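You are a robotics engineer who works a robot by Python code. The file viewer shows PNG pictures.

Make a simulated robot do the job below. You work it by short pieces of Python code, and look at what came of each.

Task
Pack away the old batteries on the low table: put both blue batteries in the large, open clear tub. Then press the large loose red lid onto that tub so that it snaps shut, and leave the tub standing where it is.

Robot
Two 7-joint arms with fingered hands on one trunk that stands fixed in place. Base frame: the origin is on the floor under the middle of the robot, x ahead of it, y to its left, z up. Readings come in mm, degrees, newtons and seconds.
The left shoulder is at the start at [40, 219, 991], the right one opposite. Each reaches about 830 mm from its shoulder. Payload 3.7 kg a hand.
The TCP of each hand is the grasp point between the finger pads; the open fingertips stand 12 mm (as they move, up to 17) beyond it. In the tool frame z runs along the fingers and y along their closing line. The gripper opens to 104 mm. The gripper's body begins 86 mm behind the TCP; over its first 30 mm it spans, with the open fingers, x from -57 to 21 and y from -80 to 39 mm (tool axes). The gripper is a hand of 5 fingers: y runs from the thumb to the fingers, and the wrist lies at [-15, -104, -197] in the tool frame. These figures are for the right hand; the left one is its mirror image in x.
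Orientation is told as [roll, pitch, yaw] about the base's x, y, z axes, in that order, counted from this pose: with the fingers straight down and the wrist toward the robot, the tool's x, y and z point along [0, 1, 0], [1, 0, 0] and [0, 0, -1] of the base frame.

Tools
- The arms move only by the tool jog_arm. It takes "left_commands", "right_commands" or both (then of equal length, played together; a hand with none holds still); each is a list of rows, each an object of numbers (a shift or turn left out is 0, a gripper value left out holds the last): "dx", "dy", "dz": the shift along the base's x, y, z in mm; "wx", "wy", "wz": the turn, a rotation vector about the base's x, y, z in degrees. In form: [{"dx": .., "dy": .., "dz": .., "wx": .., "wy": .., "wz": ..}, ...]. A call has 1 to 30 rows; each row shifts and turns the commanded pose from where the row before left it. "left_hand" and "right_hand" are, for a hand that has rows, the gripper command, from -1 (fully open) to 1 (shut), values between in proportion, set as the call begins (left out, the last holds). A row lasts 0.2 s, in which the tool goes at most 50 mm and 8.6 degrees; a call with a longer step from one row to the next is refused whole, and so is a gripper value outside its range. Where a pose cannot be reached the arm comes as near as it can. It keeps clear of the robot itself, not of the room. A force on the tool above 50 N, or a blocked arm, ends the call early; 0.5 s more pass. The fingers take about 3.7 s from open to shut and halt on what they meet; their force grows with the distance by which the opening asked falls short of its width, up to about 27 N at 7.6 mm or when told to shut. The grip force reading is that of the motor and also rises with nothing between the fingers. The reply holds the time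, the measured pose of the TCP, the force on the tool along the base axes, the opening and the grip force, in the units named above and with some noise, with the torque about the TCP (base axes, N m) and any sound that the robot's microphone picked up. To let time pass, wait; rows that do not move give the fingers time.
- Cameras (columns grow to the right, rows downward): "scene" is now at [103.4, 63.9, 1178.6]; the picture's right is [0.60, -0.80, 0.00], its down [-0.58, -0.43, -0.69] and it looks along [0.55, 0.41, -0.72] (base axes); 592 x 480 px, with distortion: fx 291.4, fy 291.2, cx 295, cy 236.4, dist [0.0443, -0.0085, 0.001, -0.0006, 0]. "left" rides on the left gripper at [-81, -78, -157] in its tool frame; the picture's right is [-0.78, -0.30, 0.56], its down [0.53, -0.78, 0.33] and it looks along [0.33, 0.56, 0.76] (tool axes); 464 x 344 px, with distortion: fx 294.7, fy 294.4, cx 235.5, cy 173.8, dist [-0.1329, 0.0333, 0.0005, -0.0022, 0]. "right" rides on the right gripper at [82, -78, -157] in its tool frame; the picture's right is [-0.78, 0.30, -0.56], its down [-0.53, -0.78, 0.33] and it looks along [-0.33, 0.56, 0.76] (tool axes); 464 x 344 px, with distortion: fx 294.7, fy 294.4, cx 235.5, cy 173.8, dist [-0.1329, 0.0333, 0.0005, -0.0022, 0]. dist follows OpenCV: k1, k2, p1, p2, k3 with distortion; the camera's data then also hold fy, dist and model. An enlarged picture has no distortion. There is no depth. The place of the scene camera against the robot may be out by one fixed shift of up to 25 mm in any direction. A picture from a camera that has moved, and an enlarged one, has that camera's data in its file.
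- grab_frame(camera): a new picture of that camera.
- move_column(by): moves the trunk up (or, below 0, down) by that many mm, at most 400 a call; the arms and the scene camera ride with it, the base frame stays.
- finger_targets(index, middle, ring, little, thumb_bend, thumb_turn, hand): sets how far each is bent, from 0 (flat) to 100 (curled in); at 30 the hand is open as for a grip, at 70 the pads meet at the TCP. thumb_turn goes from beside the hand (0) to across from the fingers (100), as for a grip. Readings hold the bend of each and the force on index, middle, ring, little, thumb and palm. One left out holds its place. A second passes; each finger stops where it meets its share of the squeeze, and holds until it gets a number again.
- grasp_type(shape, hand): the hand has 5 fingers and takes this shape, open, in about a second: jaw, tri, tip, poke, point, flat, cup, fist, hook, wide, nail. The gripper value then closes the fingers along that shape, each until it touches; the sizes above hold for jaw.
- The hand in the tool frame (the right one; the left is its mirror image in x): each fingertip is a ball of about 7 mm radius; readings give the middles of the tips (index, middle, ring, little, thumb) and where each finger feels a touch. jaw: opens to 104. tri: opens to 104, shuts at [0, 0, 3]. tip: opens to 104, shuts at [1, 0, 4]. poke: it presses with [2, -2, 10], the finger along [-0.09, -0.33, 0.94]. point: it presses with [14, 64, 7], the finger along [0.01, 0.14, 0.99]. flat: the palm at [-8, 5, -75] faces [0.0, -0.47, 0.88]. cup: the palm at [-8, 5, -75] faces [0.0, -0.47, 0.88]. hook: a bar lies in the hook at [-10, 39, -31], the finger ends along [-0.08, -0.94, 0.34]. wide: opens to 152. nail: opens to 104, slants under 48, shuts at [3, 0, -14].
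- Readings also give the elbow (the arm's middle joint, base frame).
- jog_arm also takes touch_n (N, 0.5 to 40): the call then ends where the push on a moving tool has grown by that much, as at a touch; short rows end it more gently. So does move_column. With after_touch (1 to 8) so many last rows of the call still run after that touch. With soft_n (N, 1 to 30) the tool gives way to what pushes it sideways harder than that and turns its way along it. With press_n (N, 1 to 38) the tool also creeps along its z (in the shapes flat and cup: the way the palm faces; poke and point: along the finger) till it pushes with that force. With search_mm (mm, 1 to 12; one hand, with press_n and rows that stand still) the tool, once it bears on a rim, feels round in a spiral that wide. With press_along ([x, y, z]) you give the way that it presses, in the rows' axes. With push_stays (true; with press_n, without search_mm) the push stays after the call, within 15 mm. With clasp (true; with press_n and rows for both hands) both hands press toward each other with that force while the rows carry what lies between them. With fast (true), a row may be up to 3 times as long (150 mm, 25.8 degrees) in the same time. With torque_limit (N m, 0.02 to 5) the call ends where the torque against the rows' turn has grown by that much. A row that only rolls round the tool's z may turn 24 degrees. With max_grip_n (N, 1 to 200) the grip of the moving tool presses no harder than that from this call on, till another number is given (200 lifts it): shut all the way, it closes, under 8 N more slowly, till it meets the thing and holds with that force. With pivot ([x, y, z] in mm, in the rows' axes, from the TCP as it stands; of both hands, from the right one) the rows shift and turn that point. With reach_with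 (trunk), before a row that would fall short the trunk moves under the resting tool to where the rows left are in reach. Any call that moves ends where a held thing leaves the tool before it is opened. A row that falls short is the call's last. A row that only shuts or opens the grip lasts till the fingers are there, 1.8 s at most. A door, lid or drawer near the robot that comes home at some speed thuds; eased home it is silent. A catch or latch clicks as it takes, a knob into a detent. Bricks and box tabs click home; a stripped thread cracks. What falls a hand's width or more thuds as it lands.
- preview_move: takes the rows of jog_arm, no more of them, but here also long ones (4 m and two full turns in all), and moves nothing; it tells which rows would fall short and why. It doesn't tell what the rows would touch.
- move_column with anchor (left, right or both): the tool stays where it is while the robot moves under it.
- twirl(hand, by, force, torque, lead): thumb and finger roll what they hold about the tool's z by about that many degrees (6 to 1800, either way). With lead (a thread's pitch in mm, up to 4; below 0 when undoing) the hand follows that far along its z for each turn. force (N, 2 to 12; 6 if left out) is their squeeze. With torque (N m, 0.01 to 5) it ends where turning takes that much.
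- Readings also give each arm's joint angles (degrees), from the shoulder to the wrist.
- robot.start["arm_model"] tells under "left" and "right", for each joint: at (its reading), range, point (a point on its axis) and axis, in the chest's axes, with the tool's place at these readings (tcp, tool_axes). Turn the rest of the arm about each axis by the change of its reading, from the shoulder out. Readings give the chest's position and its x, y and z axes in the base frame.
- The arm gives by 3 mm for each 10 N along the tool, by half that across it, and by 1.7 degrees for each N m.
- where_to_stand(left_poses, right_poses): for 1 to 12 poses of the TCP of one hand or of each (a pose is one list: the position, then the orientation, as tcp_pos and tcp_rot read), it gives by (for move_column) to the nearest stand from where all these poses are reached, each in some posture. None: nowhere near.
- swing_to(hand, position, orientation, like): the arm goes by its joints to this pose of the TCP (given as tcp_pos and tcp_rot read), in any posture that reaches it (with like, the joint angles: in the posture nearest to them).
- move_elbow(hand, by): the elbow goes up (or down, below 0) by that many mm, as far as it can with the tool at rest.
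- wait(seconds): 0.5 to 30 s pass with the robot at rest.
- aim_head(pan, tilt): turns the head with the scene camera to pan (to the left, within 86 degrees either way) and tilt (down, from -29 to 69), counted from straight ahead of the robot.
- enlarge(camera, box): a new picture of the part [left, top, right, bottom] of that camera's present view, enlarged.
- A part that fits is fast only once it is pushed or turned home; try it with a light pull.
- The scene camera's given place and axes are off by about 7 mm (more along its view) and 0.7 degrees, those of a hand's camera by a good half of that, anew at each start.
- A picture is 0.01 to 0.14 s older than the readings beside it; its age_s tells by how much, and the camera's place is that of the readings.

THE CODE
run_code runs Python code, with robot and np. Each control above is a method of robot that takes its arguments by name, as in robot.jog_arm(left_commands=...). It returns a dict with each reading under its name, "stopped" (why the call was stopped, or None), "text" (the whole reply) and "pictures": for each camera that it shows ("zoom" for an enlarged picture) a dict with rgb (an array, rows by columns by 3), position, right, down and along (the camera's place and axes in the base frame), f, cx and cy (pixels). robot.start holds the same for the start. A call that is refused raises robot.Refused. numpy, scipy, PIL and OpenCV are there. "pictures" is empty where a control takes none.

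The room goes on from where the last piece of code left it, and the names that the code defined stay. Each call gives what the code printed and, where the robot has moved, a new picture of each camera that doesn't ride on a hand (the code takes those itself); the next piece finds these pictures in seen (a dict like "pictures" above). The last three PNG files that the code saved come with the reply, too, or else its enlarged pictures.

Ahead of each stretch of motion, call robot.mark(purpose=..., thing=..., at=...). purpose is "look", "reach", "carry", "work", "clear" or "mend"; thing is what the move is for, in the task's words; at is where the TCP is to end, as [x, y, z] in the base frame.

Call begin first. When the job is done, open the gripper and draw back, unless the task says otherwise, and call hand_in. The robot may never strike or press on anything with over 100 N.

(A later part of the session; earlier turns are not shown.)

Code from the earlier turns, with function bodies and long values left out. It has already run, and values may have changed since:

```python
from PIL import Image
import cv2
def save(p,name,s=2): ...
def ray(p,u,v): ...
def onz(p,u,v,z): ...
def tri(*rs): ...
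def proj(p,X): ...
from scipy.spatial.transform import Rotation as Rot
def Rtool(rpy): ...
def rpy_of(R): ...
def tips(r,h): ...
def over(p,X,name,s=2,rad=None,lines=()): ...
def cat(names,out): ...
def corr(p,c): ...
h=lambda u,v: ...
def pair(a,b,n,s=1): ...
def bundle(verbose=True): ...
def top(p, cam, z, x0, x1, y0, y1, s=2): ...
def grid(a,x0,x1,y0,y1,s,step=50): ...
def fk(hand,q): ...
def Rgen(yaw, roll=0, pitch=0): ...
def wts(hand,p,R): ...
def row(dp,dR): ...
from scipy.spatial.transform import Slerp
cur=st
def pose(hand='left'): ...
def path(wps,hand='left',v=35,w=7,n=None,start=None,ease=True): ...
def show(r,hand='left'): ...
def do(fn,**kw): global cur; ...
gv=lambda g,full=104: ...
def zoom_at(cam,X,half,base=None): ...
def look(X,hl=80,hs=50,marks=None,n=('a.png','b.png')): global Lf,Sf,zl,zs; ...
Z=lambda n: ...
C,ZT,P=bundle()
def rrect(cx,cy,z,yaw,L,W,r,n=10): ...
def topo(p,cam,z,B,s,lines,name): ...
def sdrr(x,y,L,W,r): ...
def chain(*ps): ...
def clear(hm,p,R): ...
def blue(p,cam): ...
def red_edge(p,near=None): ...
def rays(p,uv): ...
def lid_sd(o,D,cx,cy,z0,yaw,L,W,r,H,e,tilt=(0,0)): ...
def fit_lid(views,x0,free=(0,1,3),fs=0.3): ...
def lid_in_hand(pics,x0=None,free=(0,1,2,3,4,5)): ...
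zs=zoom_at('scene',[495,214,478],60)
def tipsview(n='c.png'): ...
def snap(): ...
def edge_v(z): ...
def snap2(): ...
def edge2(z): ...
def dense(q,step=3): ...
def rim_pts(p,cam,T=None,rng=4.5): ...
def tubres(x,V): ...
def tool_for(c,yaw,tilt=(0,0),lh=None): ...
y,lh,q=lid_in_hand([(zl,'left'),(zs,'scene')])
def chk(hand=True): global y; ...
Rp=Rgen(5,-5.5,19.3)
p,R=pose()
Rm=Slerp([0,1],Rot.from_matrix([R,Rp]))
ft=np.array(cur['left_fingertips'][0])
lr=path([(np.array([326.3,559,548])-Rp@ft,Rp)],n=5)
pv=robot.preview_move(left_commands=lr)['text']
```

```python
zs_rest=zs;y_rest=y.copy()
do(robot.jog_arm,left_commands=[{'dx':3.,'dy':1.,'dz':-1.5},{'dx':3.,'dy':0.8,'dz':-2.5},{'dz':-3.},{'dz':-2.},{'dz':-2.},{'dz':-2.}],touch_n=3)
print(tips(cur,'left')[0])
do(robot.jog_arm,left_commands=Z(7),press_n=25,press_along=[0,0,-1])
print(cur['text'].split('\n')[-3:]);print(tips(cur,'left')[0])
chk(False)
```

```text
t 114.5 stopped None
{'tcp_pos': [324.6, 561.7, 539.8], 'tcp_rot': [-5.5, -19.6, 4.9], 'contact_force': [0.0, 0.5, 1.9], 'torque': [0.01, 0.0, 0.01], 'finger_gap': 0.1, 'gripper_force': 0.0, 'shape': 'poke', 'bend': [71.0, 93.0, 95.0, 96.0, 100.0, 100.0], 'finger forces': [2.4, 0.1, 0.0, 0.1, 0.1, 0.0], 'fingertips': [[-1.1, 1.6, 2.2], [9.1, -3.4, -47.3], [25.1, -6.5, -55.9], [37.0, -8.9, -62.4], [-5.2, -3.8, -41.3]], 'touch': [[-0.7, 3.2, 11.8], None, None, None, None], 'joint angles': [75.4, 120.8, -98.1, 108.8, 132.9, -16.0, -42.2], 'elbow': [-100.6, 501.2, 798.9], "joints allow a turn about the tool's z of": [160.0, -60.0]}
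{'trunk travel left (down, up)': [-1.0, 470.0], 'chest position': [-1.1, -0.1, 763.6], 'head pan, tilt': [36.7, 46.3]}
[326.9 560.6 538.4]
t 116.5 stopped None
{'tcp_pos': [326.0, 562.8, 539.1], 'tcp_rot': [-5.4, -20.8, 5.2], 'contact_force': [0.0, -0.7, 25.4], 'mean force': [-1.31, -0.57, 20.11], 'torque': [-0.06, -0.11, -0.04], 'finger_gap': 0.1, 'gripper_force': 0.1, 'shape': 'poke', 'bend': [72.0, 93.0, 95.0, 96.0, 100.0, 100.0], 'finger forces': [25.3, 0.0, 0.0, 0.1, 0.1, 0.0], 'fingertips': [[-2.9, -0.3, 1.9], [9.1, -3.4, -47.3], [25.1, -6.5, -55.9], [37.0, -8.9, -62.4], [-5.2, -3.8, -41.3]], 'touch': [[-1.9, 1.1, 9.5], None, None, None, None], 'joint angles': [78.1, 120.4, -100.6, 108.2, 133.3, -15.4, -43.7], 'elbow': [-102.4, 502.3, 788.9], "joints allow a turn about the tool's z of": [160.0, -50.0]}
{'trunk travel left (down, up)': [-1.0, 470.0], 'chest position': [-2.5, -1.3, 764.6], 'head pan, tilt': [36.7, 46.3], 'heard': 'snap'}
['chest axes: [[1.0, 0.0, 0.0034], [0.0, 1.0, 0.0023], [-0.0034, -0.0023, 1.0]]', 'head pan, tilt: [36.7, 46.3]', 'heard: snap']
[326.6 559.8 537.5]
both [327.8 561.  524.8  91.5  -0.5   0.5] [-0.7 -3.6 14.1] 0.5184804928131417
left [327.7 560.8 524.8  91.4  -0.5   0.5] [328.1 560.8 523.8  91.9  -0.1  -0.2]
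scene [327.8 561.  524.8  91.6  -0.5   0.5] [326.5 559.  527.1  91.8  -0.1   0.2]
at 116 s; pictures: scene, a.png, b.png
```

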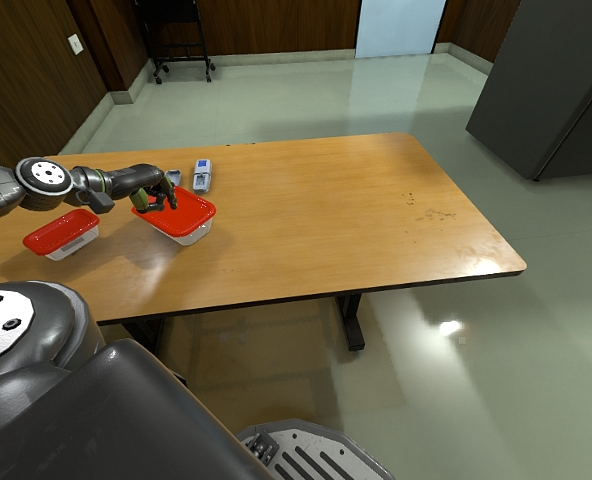

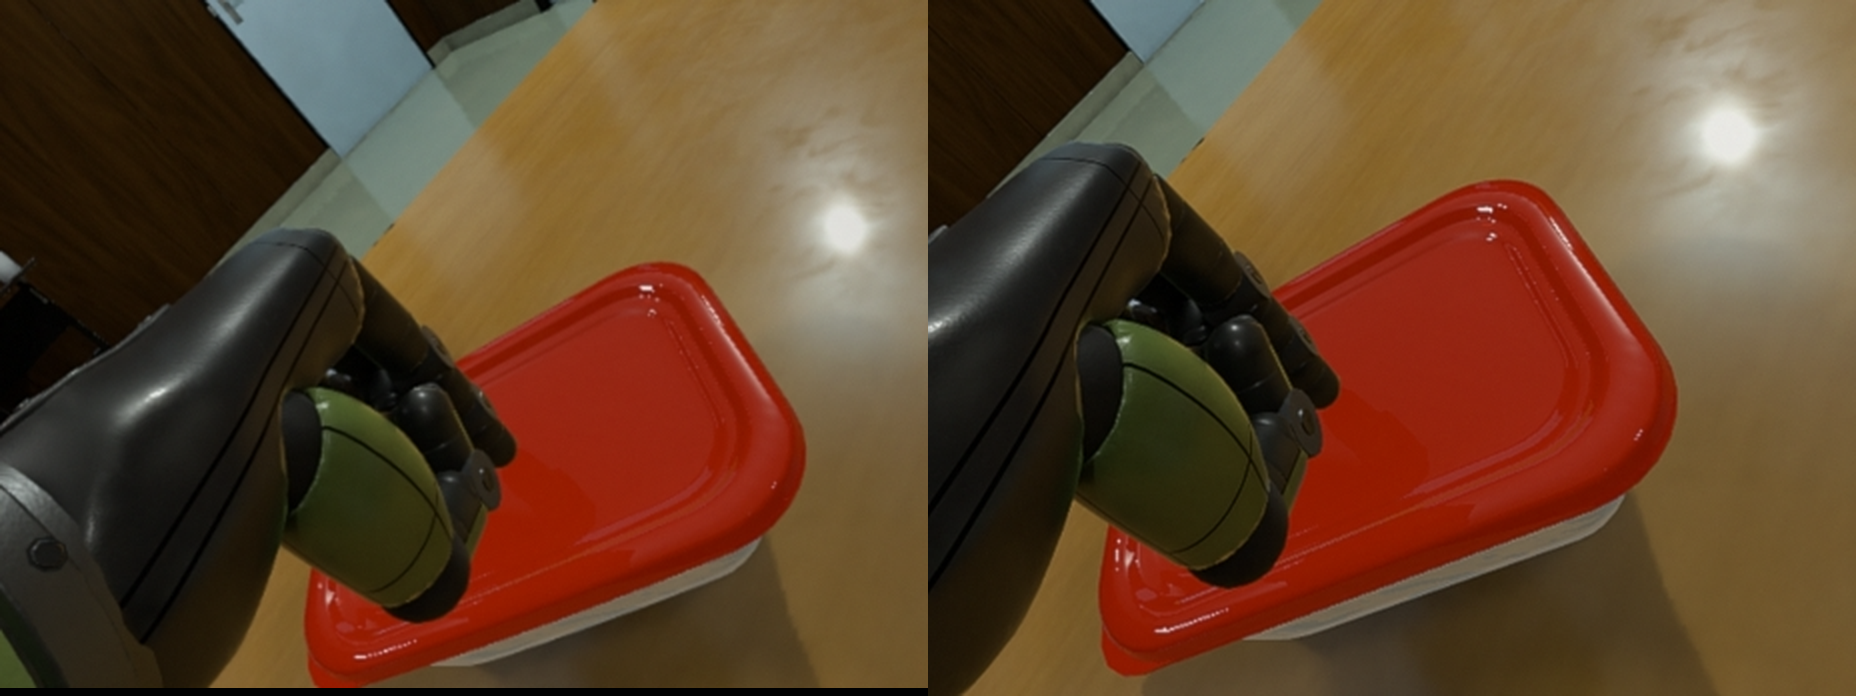

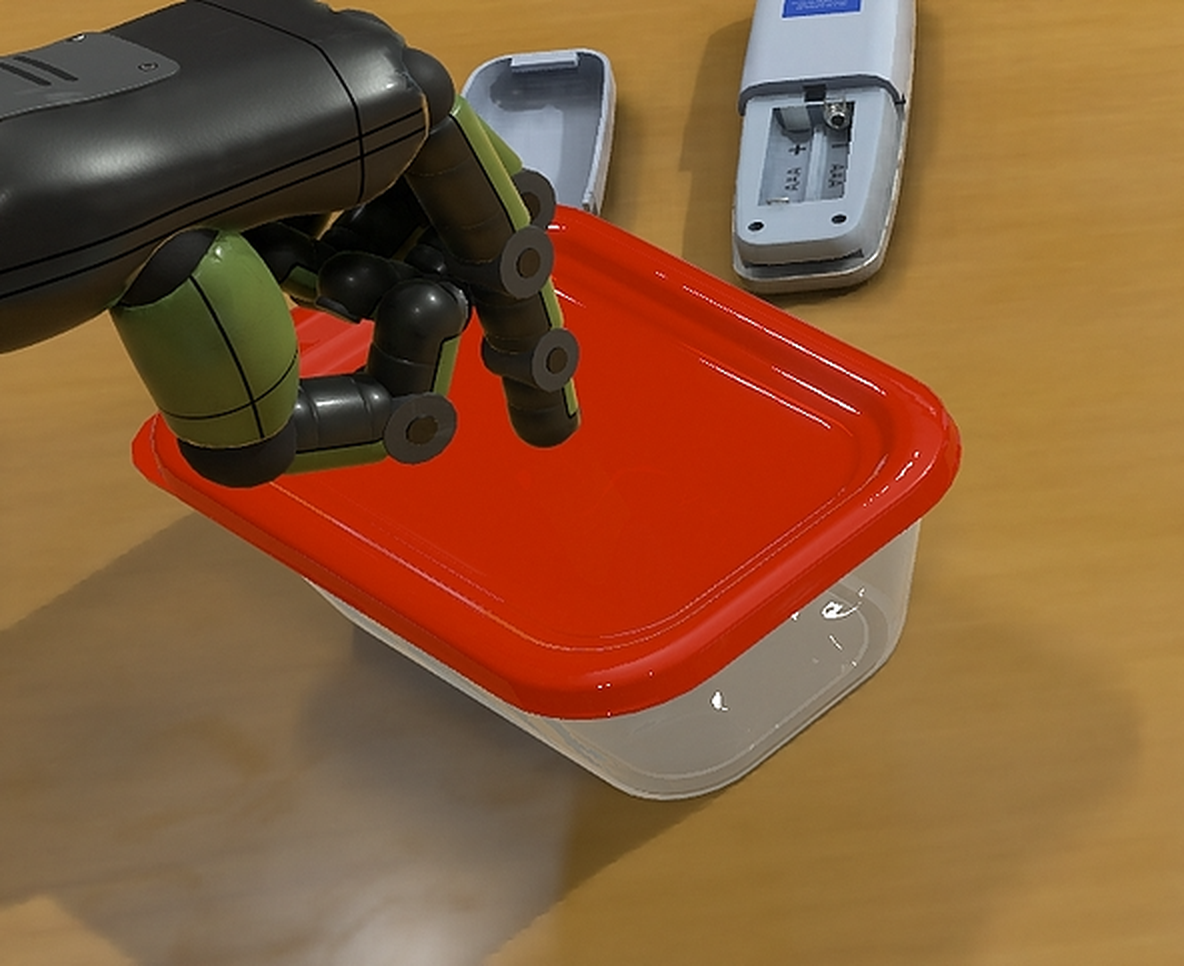

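```python
zs_p25=zs
do(robot.jog_arm,left_commands=Z(6),press_n=36,press_along=[0,0,-1])
print('heard',cur.get('heard'),tips(cur,'left')[0])
chk(False)
zs_p36=zs
def edge_profile(z,pose0):
    uv=red_edge(z);o,D=rays(corr(z,C['scene']),uv)
    f=lambda dz: lid_sd(o,D,pose0[0],pose0[1],pose0[2]+dz,pose0[3],168.4,116.2,29.1,9.0,3.5,(0,0))
    s0=f(0);g=f(0.5)-f(-0.5);X=o+D*((pose0[2]+4-o[2])/D[:,2])[:,None]-[pose0[0],pose0[1],0]
    ang=np.degrees(np.arctan2(X[:,1],X[:,0]))%360;ok=(np.abs(s0)<3)&(np.abs(g)>0.3)
    return {a:round(float(np.median(-s0[m]/g[m])),1) for a in range(0,360,15) if (m:=ok&(ang>=a)&(ang<a+15)).sum()>8}
for z in (zs_rest,zs_p25,zs_p36): print(edge_profile(z,[326.5,559.2,528,91.8]))
def shift(za,zb,B,z):
    a,b=[cv2.cvtColor(top(q,'scene',z,*B,4),cv2.COLOR_RGB2GRAY).astype(np.float32) for q in (za,zb)]
    return np.array(cv2.phaseCorrelate(a,b,cv2.createHanningWindow(a.shape[::-1],cv2.CV_32F))[0])/4
for z in (zs_p25,zs_p36): print(shift(zs_rest,z,(430,480,610,670),485).round(2).tolist(),shift(zs_rest,z,(290,360,485,515),476).round(2).tolist())
```

```text
t 117.8 stopped None
{'tcp_pos': [330.1, 562.5, 537.6], 'tcp_rot': [-5.4, -21.4, 5.4], 'contact_force': [4.0, 0.7, 35.9], 'mean force': [2.25, 0.15, 34.0], 'torque': [-0.09, -0.05, 0.0], 'finger_gap': 0.1, 'gripper_force': 0.0, 'shape': 'poke', 'bend': [73.0, 93.0, 95.0, 96.0, 100.0, 100.0], 'finger forces': [36.0, 0.1, 0.0, 0.0, 0.1, 0.1], 'fingertips': [[-2.7, -4.5, 1.5], [9.1, -3.4, -47.3], [25.1, -6.5, -55.9], [37.0, -8.9, -62.4], [-5.2, -3.8, -41.3]], 'touch': [[-2.6, -2.6, 9.8], None, None, None, None], 'joint angles': [79.1, 120.1, -101.4, 107.8, 133.6, -15.2, -44.2], 'elbow': [-98.7, 503.6, 784.2], "joints allow a turn about the tool's z of": [160.0, -50.0]}
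{'trunk travel left (down, up)': [-1.0, 470.0], 'chest position': [-2.9, -1.3, 764.9], 'head pan, tilt': [36.7, 46.3]}
heard None [326.6 559.3 534.8]
both [327.4 560.1 525.2  91.6  -0.2   0.5] [-1.1 -7.2 10.7] 0.5470527404343329
left [327.7 559.9 525.2  91.5  -0.2   0.5] [328.2 559.8 524.3  92.1  -0.3  -0.3]
scene [327.2 560.2 525.2  91.7  -0.2   0.5] [326.3 558.8 526.9  91.8  -0.3   0.3]
{0: 0.4, 15: 0.3, 30: 0.1, 45: -0.2, 135: 0.0, 150: 0.1, 165: 0.1, 180: 0.3, 195: 0.5, 210: 0.5, 225: 0.9, 240: 1.0, 255: 1.0, 270: 1.2, 285: 1.1, 315: 0.3, 330: 0.5, 345: 0.5}
{0: -0.9, 15: -1.0, 30: -1.0, 45: -1.4, 120: 0.6, 135: -1.2, 150: -1.2, 165: -1.2, 180: -1.1, 195: -1.0, 210: -0.9, 225: -0.8, 240: -0.8, 255: -0.7, 270: -0.6, 285: -0.7, 315: -0.8, 330: -0.9, 345: -0.8}
{0: -1.4, 15: -1.3, 30: -1.4, 45: -1.8, 120: 0.9, 135: -2.2, 150: -2.1, 165: -2.0, 180: -2.0, 195: -1.9, 210: -1.8, 225: -1.5, 240: -1.3, 255: -1.2, 270: -0.9, 285: -0.9, 315: -1.4, 330: -1.0, 345: -1.1}
[0.05, 0.18] [0.23, 0.12]
[0.13, 0.17] [0.61, 0.36]
at 118 s; pictures: scene, a.png, b.png
```

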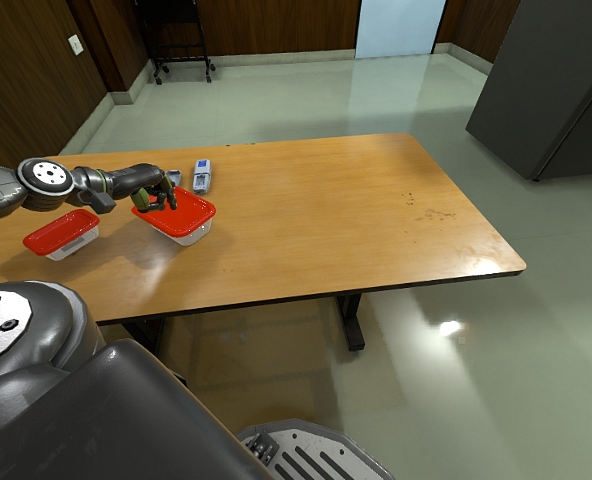

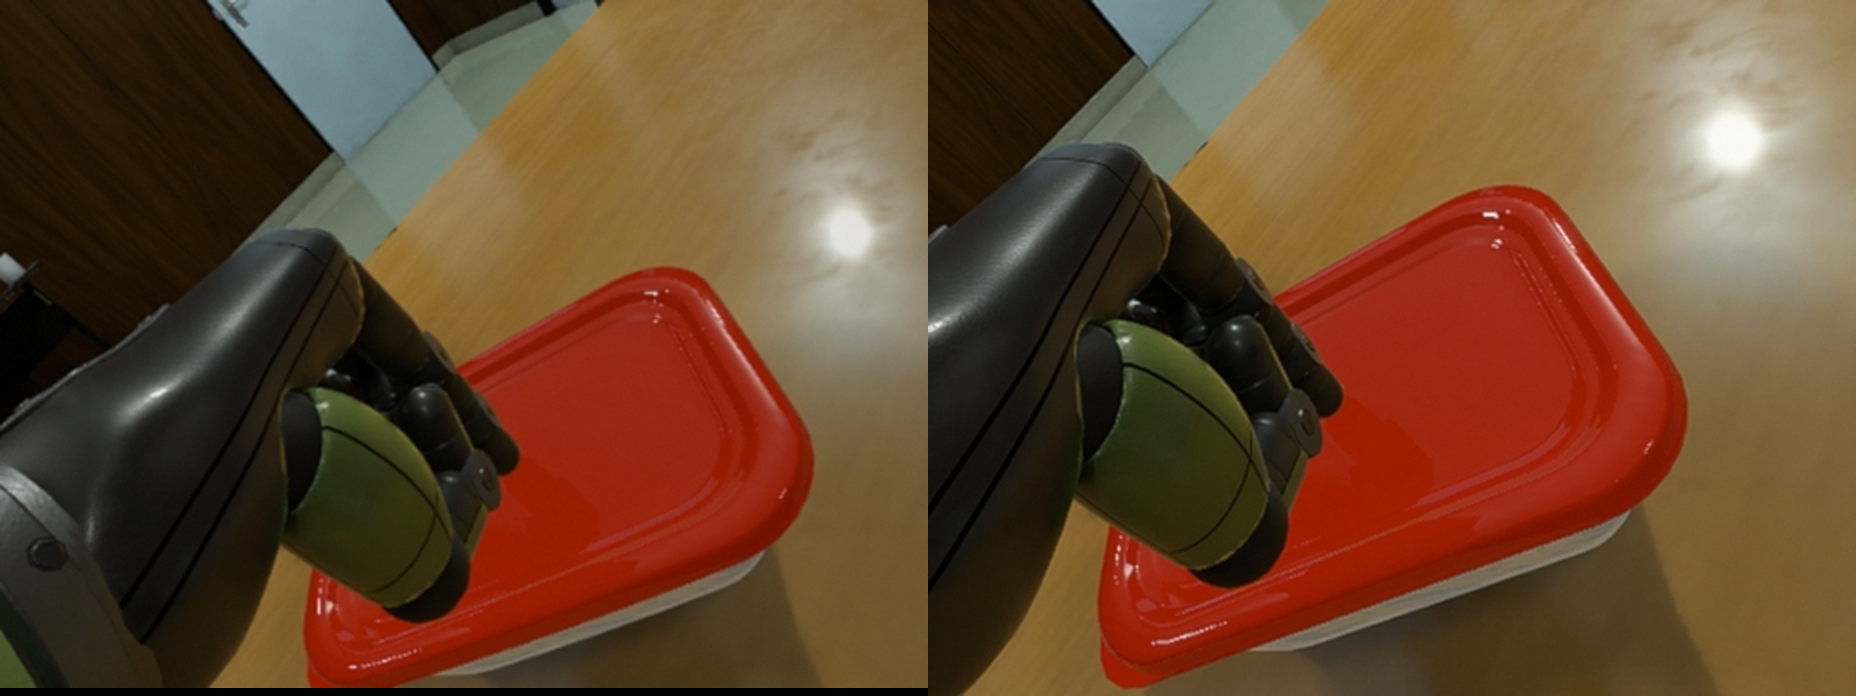

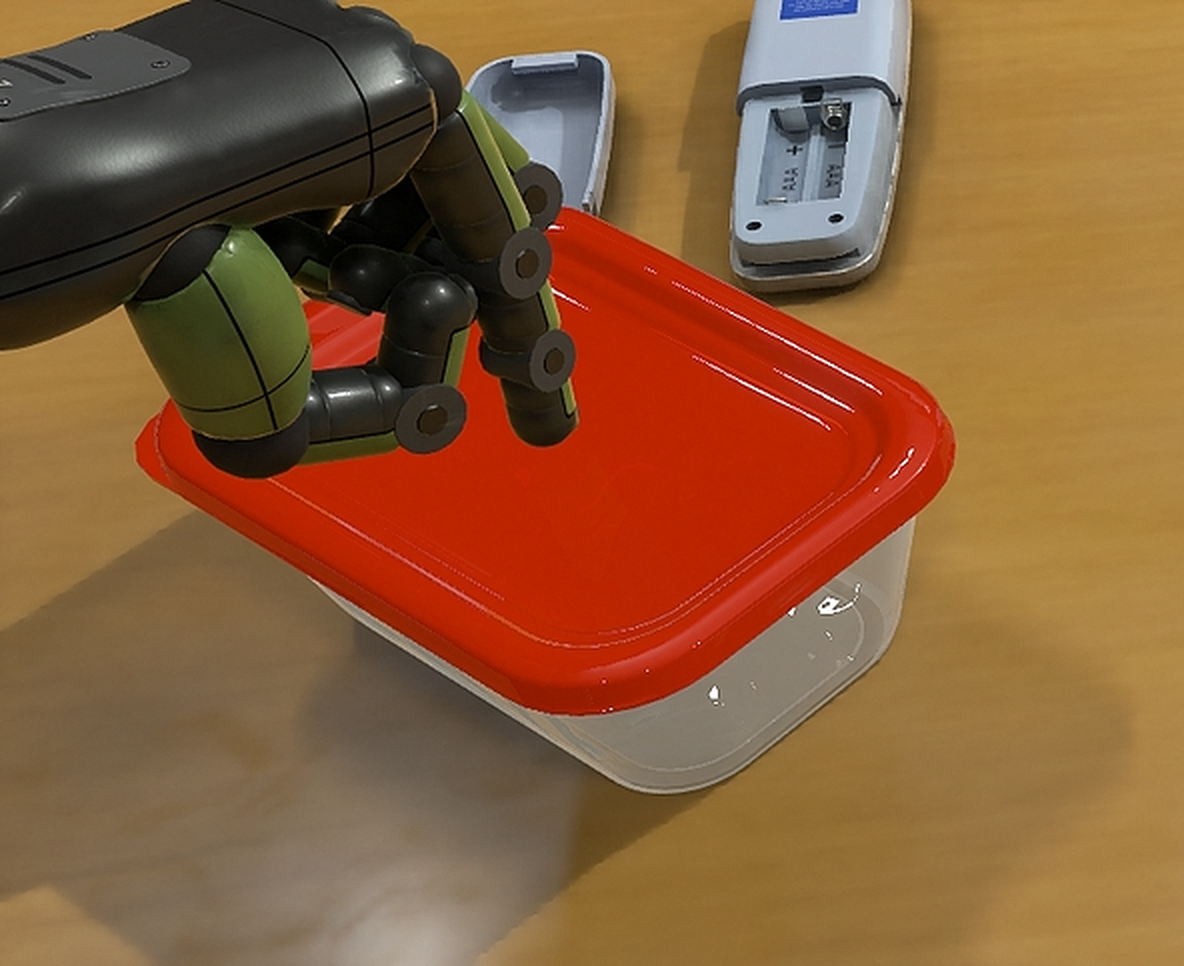

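```python
do(robot.jog_arm,left_commands=[{'dz':3.},{'dz':5.},{'dz':6.},{'dz':8.},{'dz':8.},{'dz':4.}])
print('heard',cur.get('heard'),tips(cur,'left')[0])
chk(False)
zs_a=zs
for z in (zs_rest,zs_a): print(edge_profile(z,[326.5,559.2,528,91.8]))
print(shift(zs_rest,zs_a,(430,480,610,670),485).round(2).tolist(),shift(zs_rest,zs_a,(290,360,485,515),476).round(2).tolist())
```

```text
t 119.5 stopped None
{'tcp_pos': [323.3, 560.6, 552.0], 'tcp_rot': [-5.7, -19.5, 4.9], 'contact_force': [-0.6, 1.0, -0.7], 'torque': [-0.01, -0.05, -0.01], 'finger_gap': 0.1, 'gripper_force': 0.0, 'shape': 'poke', 'bend': [71.0, 93.0, 95.0, 96.0, 100.0, 100.0], 'finger forces': [0.0, 0.1, 0.1, 0.1, 0.1, 0.0], 'fingertips': [[-3.2, -2.3, 2.1], [9.1, -3.4, -47.3], [25.1, -6.5, -55.9], [37.0, -8.9, -62.4], [-5.2, -3.8, -41.3]], 'joint angles': [73.9, 121.5, -95.2, 109.3, 131.7, -17.2, -39.7], 'elbow': [-103.1, 502.0, 804.2], "joints allow a turn about the tool's z of": [170.0, -60.0]}
{'trunk travel left (down, up)': [-1.0, 470.0], 'chest position': [-1.3, 0.6, 764.3], 'head pan, tilt': [36.7, 46.3]}
heard None [322.  557.1 549.6]
both [326.2 559.5 526.5  91.8   0.1   0.4] [ 1.2 -5.8 25. ] 0.5434083601286174
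left [326.7 559.1 526.5  91.7   0.1   0.4] [327.4 559.2 525.3  92.2  -0.   -0.3]
scene [326.2 559.7 526.5  91.8   0.1   0.4] [326.1 559.4 526.7  91.8  -0.1   0.5]
{0: 0.4, 15: 0.3, 30: 0.1, 45: -0.2, 135: 0.0, 150: 0.1, 165: 0.1, 180: 0.3, 195: 0.5, 210: 0.5, 225: 0.9, 240: 1.0, 255: 1.0, 270: 1.2, 285: 1.1, 315: 0.3, 330: 0.5, 345: 0.5}
{0: -1.6, 15: -2.0, 30: -1.9, 45: -2.1, 120: 1.0, 135: -2.8, 150: -2.7, 165: -2.5, 180: -2.3, 195: -2.1, 210: -2.0, 225: -1.0, 240: -0.7, 255: -0.4, 270: -0.2, 285: -0.1, 315: -1.6, 330: -1.6, 345: -1.7}
[-0.02, 0.06] [0.02, 0.64]
at 119 s; pictures: scene, a.png, b.png
```

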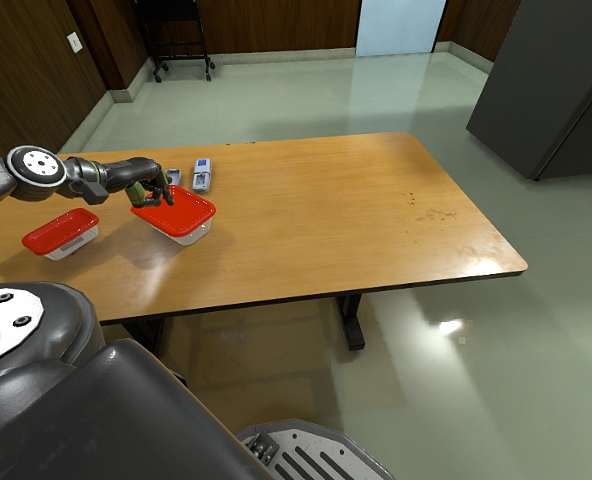

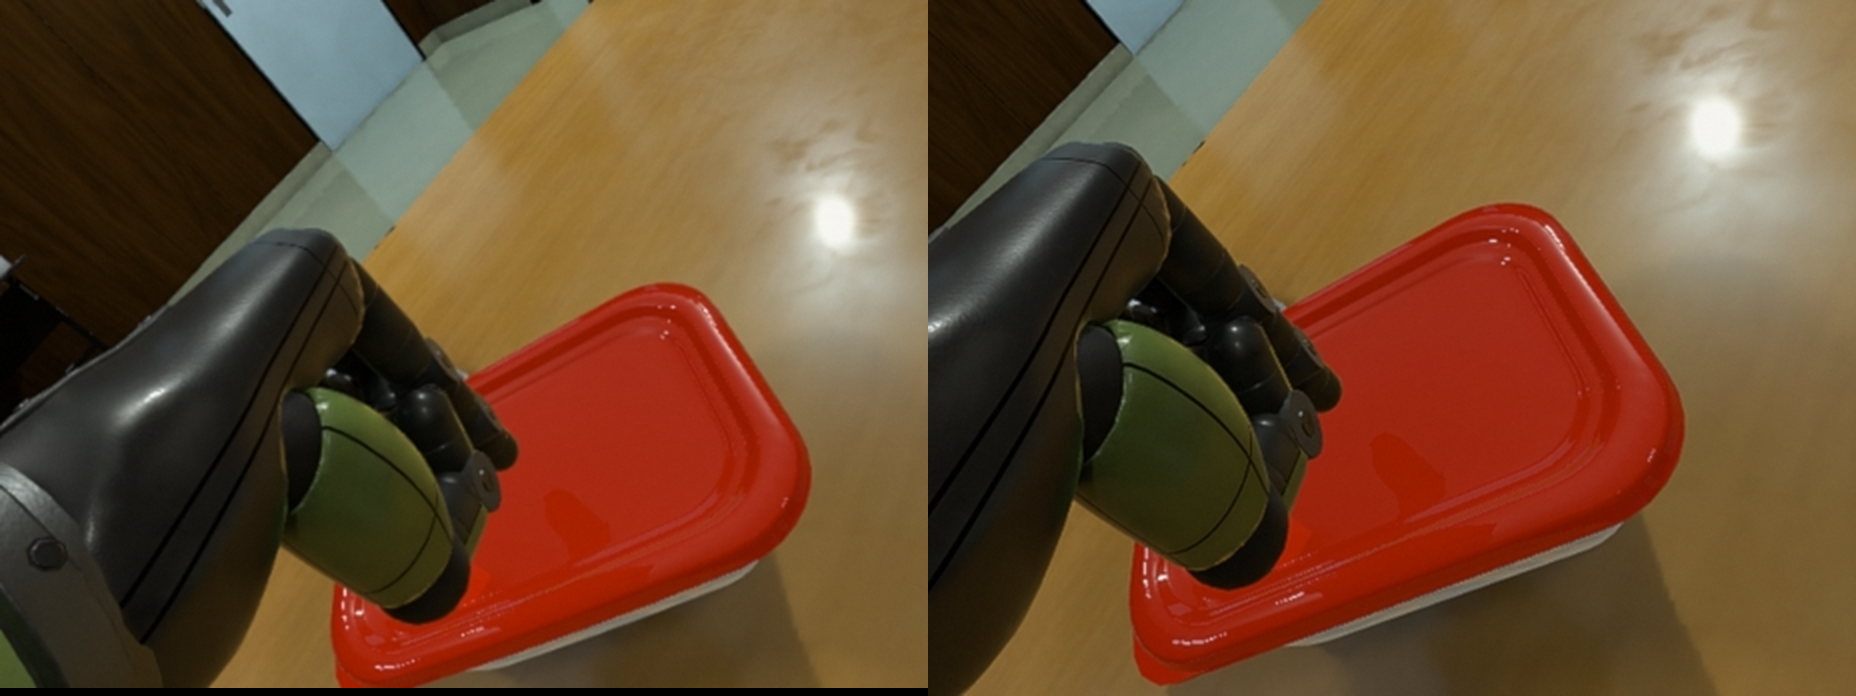

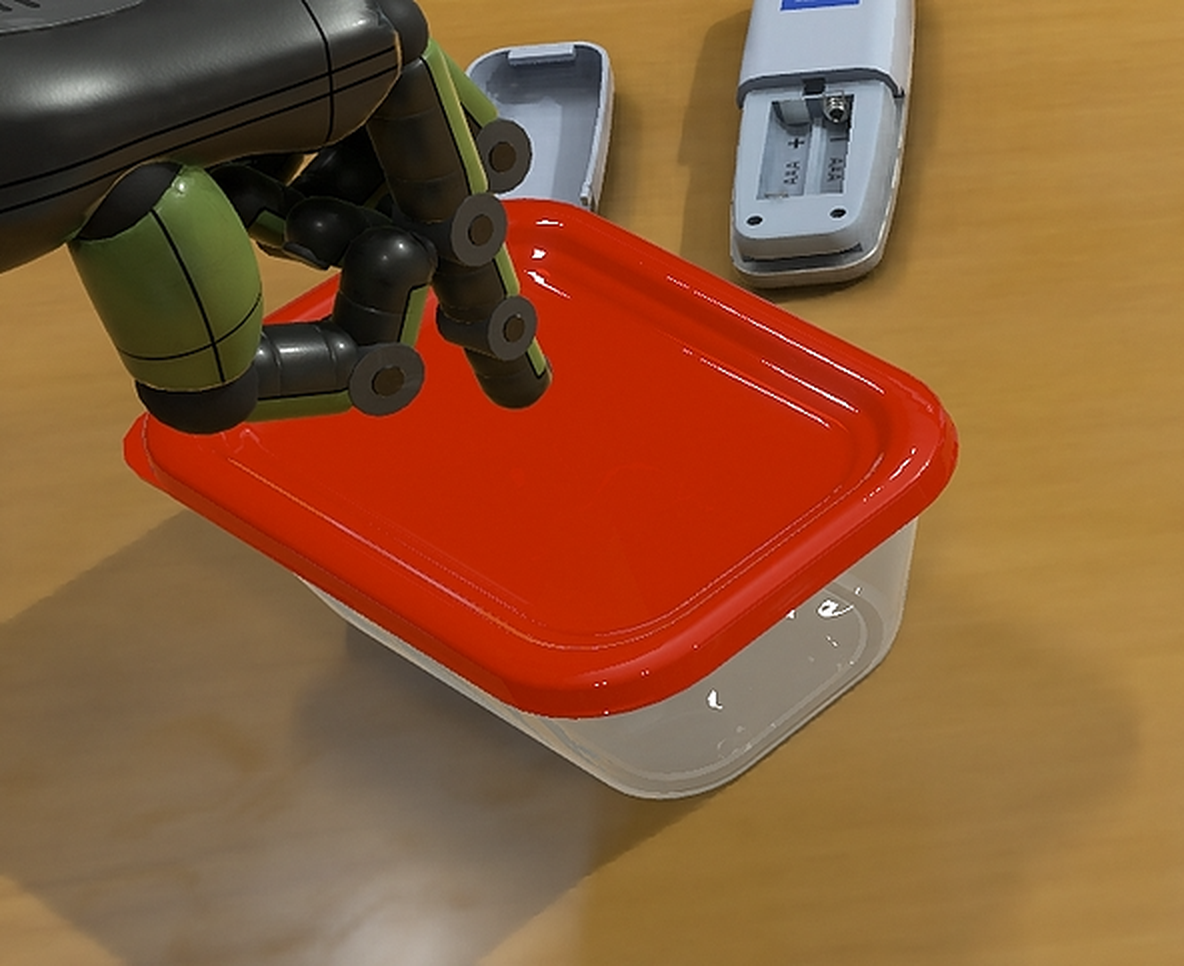

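```python
def resid(z,y0):
    uv=red_edge(z);o,D=rays(corr(z,C['scene']),uv)
    yy,_=fit_lid([(o,D)],y0,(0,1,2,3))
    f=lambda dz: lid_sd(o,D,yy[0],yy[1],yy[2]+dz,yy[3],168.4,116.2,29.1,9.0,3.5,yy[4:6])
    s0=f(0);g=f(0.5)-f(-0.5);X=o+D*((yy[2]+4-o[2])/D[:,2])[:,None]-[yy[0],yy[1],0]
    ang=np.degrees(np.arctan2(X[:,1],X[:,0]))%360;ok=(np.abs(s0)<1.5)&(np.abs(g)>0.3)
    return yy,{a:float(np.median(-s0[m]/g[m])) for a in range(0,360,10) if (m:=ok&(ang>=a)&(ang<a+10)).sum()>12}
ya,ra=resid(zs_rest,[326.6,559.6,528,91.8,0,0.4]);yb,rb=resid(zs_a,[326.1,559.4,526.7,91.8,0,0.4])
print(ya,yb,{a:round(rb[a]-ra[a]+yb[2]-ya[2],1) for a in ra if a in rb})
def enh(z,n):
    a=z['rgb'].astype(float);r=cv2.GaussianBlur(a.sum(2),(0,0),1.2);m=np.median(r[(a[...,0]>2.5*a[...,1])])
    Image.fromarray(np.clip((r-m)*4+128,0,255).astype(np.uint8)).save(n)
enh(zs_rest,'t1.png');enh(zs_a,'t2.png');enh(zl,'t3.png');cat(['t1.png','t2.png','t3.png'],'a.png')
```

```text
[326.5 559.5 528.2  91.8   0.    0.4] [325.9 559.2 526.9  91.9   0.    0.4] {0: np.float64(-1.2), 10: np.float64(-1.2), 20: np.float64(-1.4), 30: np.float64(-1.1), 40: np.float64(-1.1), 50: np.float64(-1.3), 140: np.float64(-1.2), 150: np.float64(-1.3), 160: np.float64(-1.2), 170: np.float64(-1.2), 180: np.float64(-1.3), 190: np.float64(-1.2), 200: np.float64(-1.2), 210: np.float64(-1.3), 220: np.float64(-1.3), 230: np.float64(-1.2), 240: np.float64(-1.3), 250: np.float64(-1.3), 260: np.float64(-1.3), 270: np.float64(-1.3), 280: np.float64(-1.2), 290: np.float64(-1.2), 320: np.float64(-1.4), 330: np.float64(-1.4), 340: np.float64(-1.4), 350: np.float64(-1.4)}
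at 119 s; pictures: a.png
```

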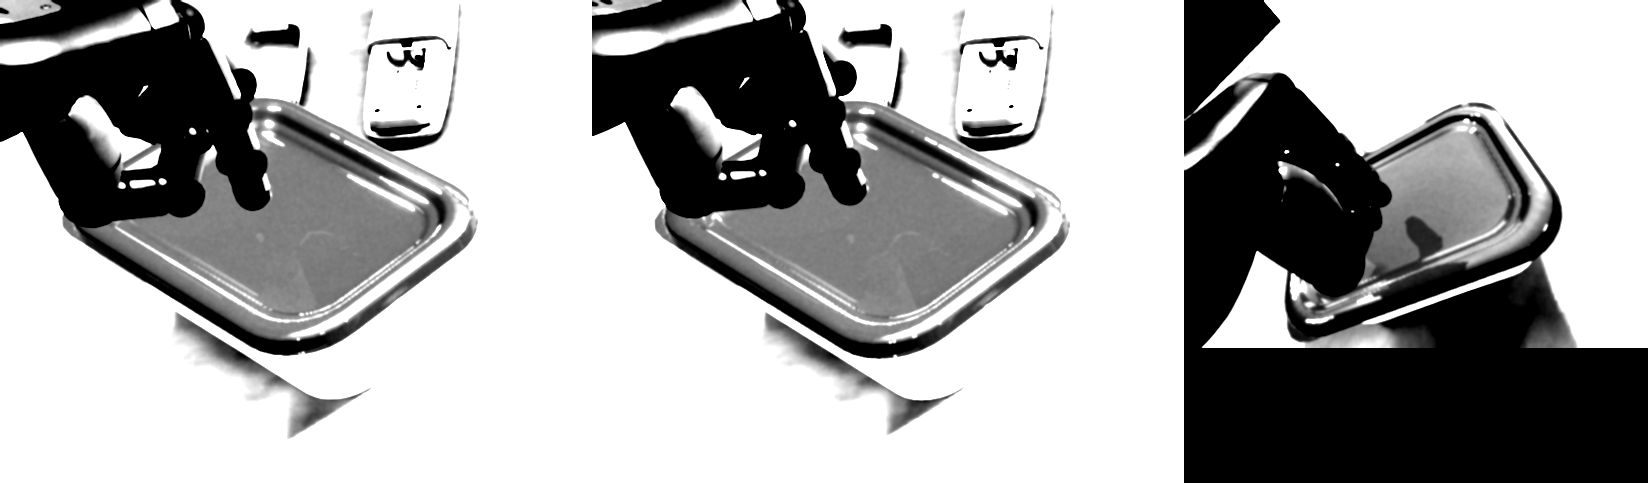

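```python
p,R=pose()
robot.mark(purpose='clear',thing='the shut large tub',at=[345,500,700])
lr=path([(p+[2,-5,60],Rgen(5,-4,13)),([345,500,700],Rgen(5))],v=28)
pv=robot.preview_move(left_commands=lr)['text'];print(pv);assert pv.startswith('every')
do(robot.jog_arm,left_commands=lr,left_hand=-1)
do(robot.grasp_type,shape='jaw',hand='left')
Sf=robot.grab_frame(camera='scene')['pictures']['scene'];zs=zoom_at('scene',[326,550,520],60,Sf)
save(zs,'a.png');save(robot.enlarge(camera='scene',box=[0,130,260,300])['pictures']['zoom'],'b.png')
yc,rc=resid(zs,yb);print(yc,{a:round(v,1) for a,v in rc.items()})
print(fit_lid([rays(corr(zs,C['scene']),red_edge(zs))],yc,(0,1,2,3,4,5)))
```

```text
every row is in reach
left fingertips at the last pose, as now bent (base frame): [[345.0, 498.0, 697.0], [342.0, 509.0, 746.0], [337.0, 525.0, 755.0], [334.0, 537.0, 762.0], [344.0, 494.0, 740.0]]
t 121.7 stopped None
{'tcp_pos': [345.5, 499.9, 699.5], 'tcp_rot': [0.4, -0.2, 5.2], 'contact_force': [-0.3, 0.1, -0.6], 'torque': [0.0, 0.0, 0.02], 'finger_gap': 0.1, 'gripper_force': 0.1, 'shape': 'poke', 'bend': [71.0, 93.0, 95.0, 96.0, 100.0, 100.0], 'finger forces': [0.0, 0.0, 0.0, 0.0, 0.1, 0.0], 'fingertips': [[-3.2, -0.1, 3.6], [9.1, -3.4, -47.3], [25.1, -6.5, -55.9], [37.0, -8.9, -62.4], [-5.2, -3.8, -41.3]], 'joint angles': [28.9, 132.3, -36.5, 112.4, 123.5, -40.1, 0.1], 'elbow': [-41.7, 461.3, 951.8], "joints allow a turn about the tool's z of": [70.0, -190.0]}
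{'trunk travel left (down, up)': [-1.0, 470.0], 'chest position': [-1.0, 0.4, 764.1], 'head pan, tilt': [36.7, 46.3]}
t 122.6 stopped None
{'tcp_pos': [345.5, 500.5, 699.5], 'tcp_rot': [0.4, -0.2, 5.2], 'contact_force': [0.4, 0.2, 0.2], 'torque': [-0.01, -0.02, 0.0], 'finger_gap': 94.4, 'gripper_force': 0.2, 'shape': 'jaw', 'bend': [34.0, 35.0, 34.0, 40.0, 33.0, 100.0], 'finger forces': [0.1, 0.0, 0.0, 0.0, 0.1, 0.1], 'fingertips': [[-5.1, 54.2, 4.1], [10.4, 52.4, 3.7], [27.5, 53.6, 1.6], [43.1, 46.8, -14.7], [0.2, -55.3, 3.2]], 'joint angles': [28.8, 132.2, -36.4, 112.4, 123.5, -40.0, 0.1], 'elbow': [-44.8, 463.2, 951.7]}
{'trunk travel left (down, up)': [-1.0, 470.0], 'chest position': [-1.0, 0.3, 764.1], 'head pan, tilt': [36.7, 46.3]}
[325.6 558.7 527.4  91.9   0.    0.4] {0: 0.1, 10: 0.1, 20: 0.2, 30: -0.2, 40: 0.1, 50: -0.2, 60: -0.1, 70: 0.2, 80: 0.2, 90: 0.2, 100: 0.1, 110: -0.2, 140: 0.2, 150: 0.3, 160: 0.2, 170: 0.1, 180: 0.2, 190: 0.1, 200: 0.1, 210: 0.1, 220: 0.0, 230: 0.1, 240: -0.0, 250: -0.1, 260: -0.1, 270: -0.0, 280: 0.1, 290: -0.2, 320: -0.3, 330: -0.2, 340: -0.2, 350: -0.1}
(array([325.8, 559.1, 527.1,  92. ,   0.1,   0.3]), np.float64(0.9420454545454545))
at 123 s; pictures: scene, a.png, b.png
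```

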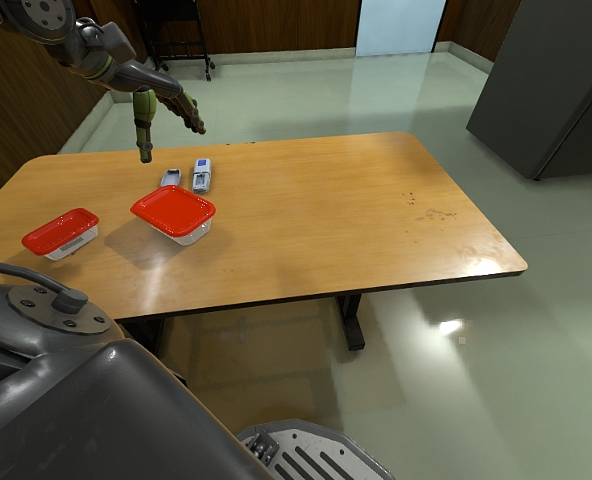

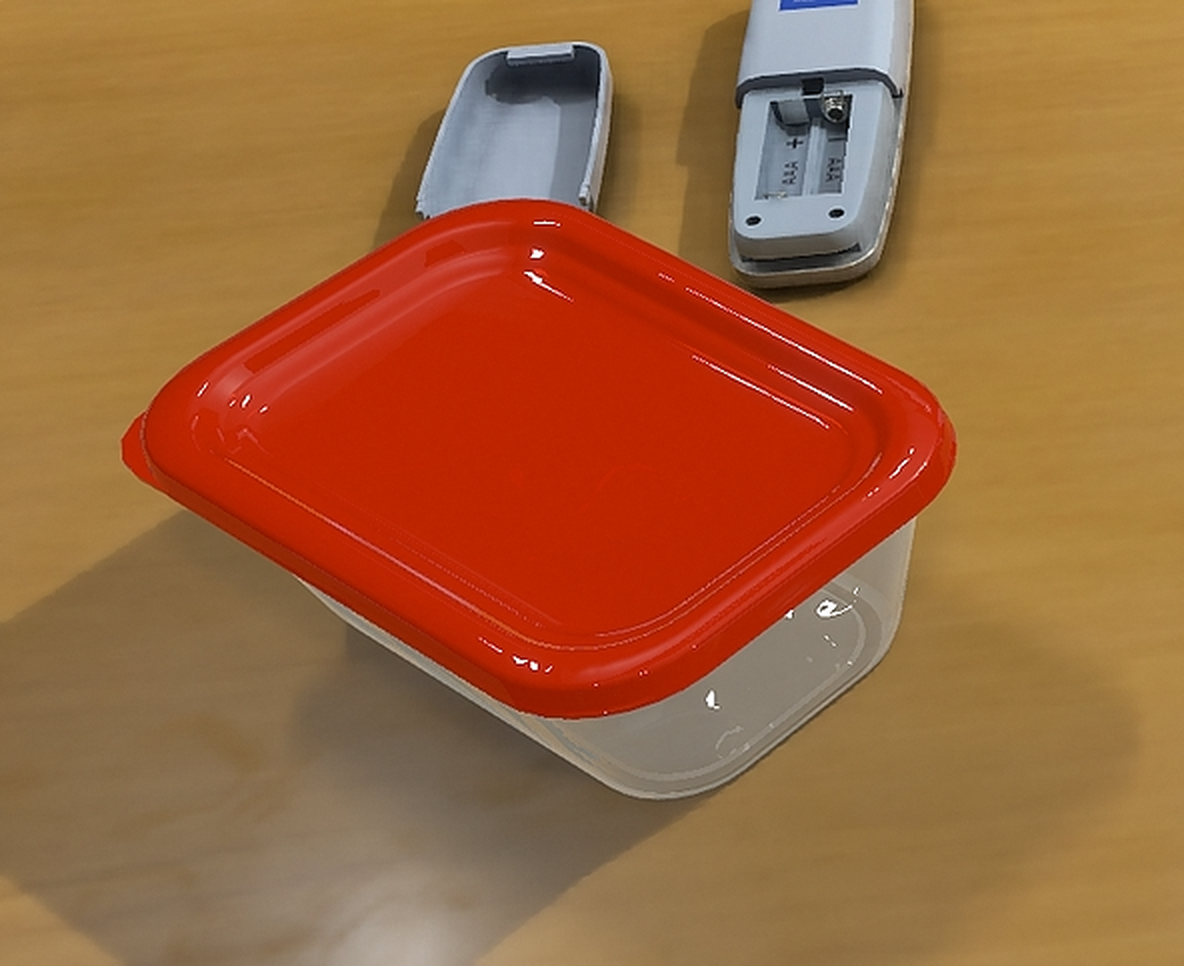

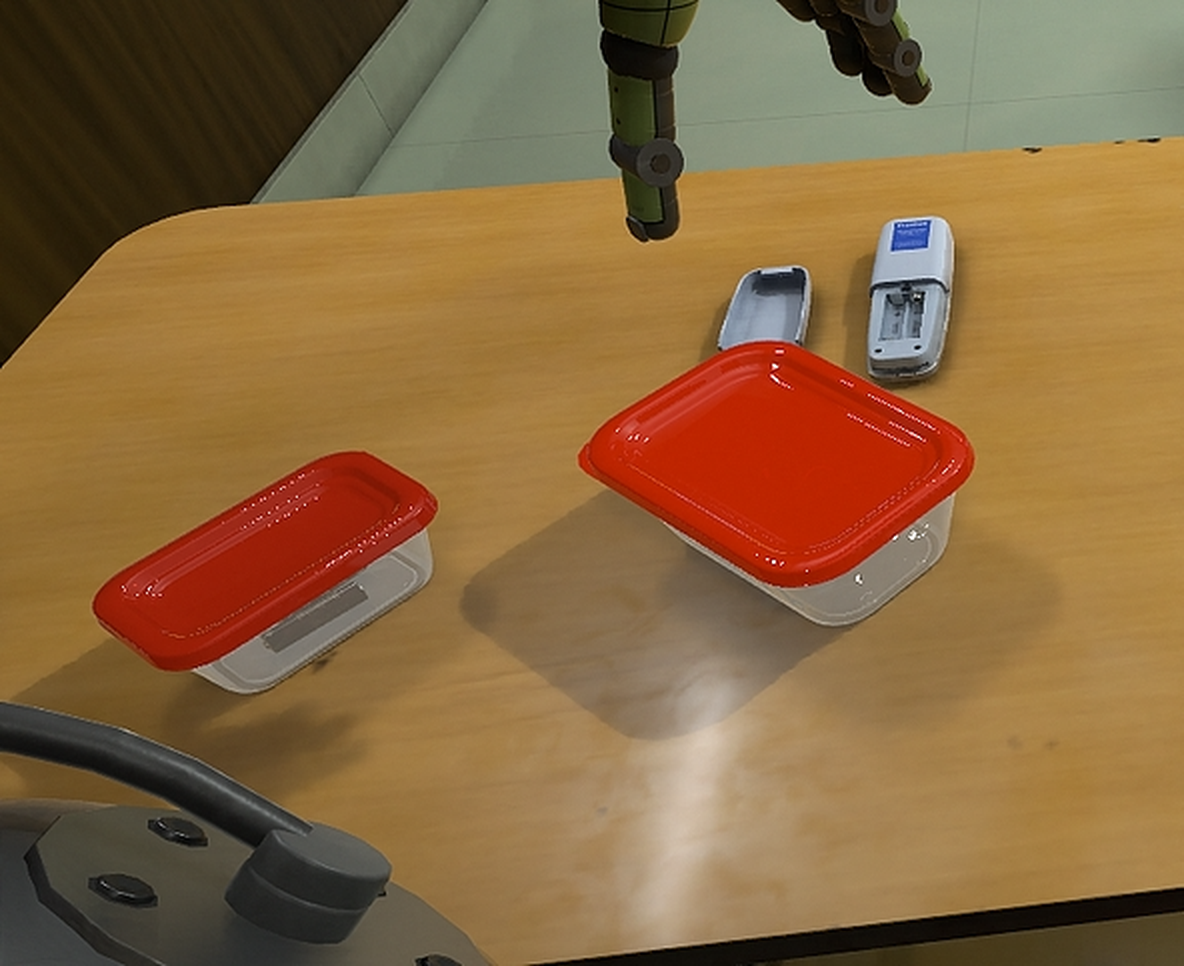

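Request:
hand_in()

```text
Handed in.
```

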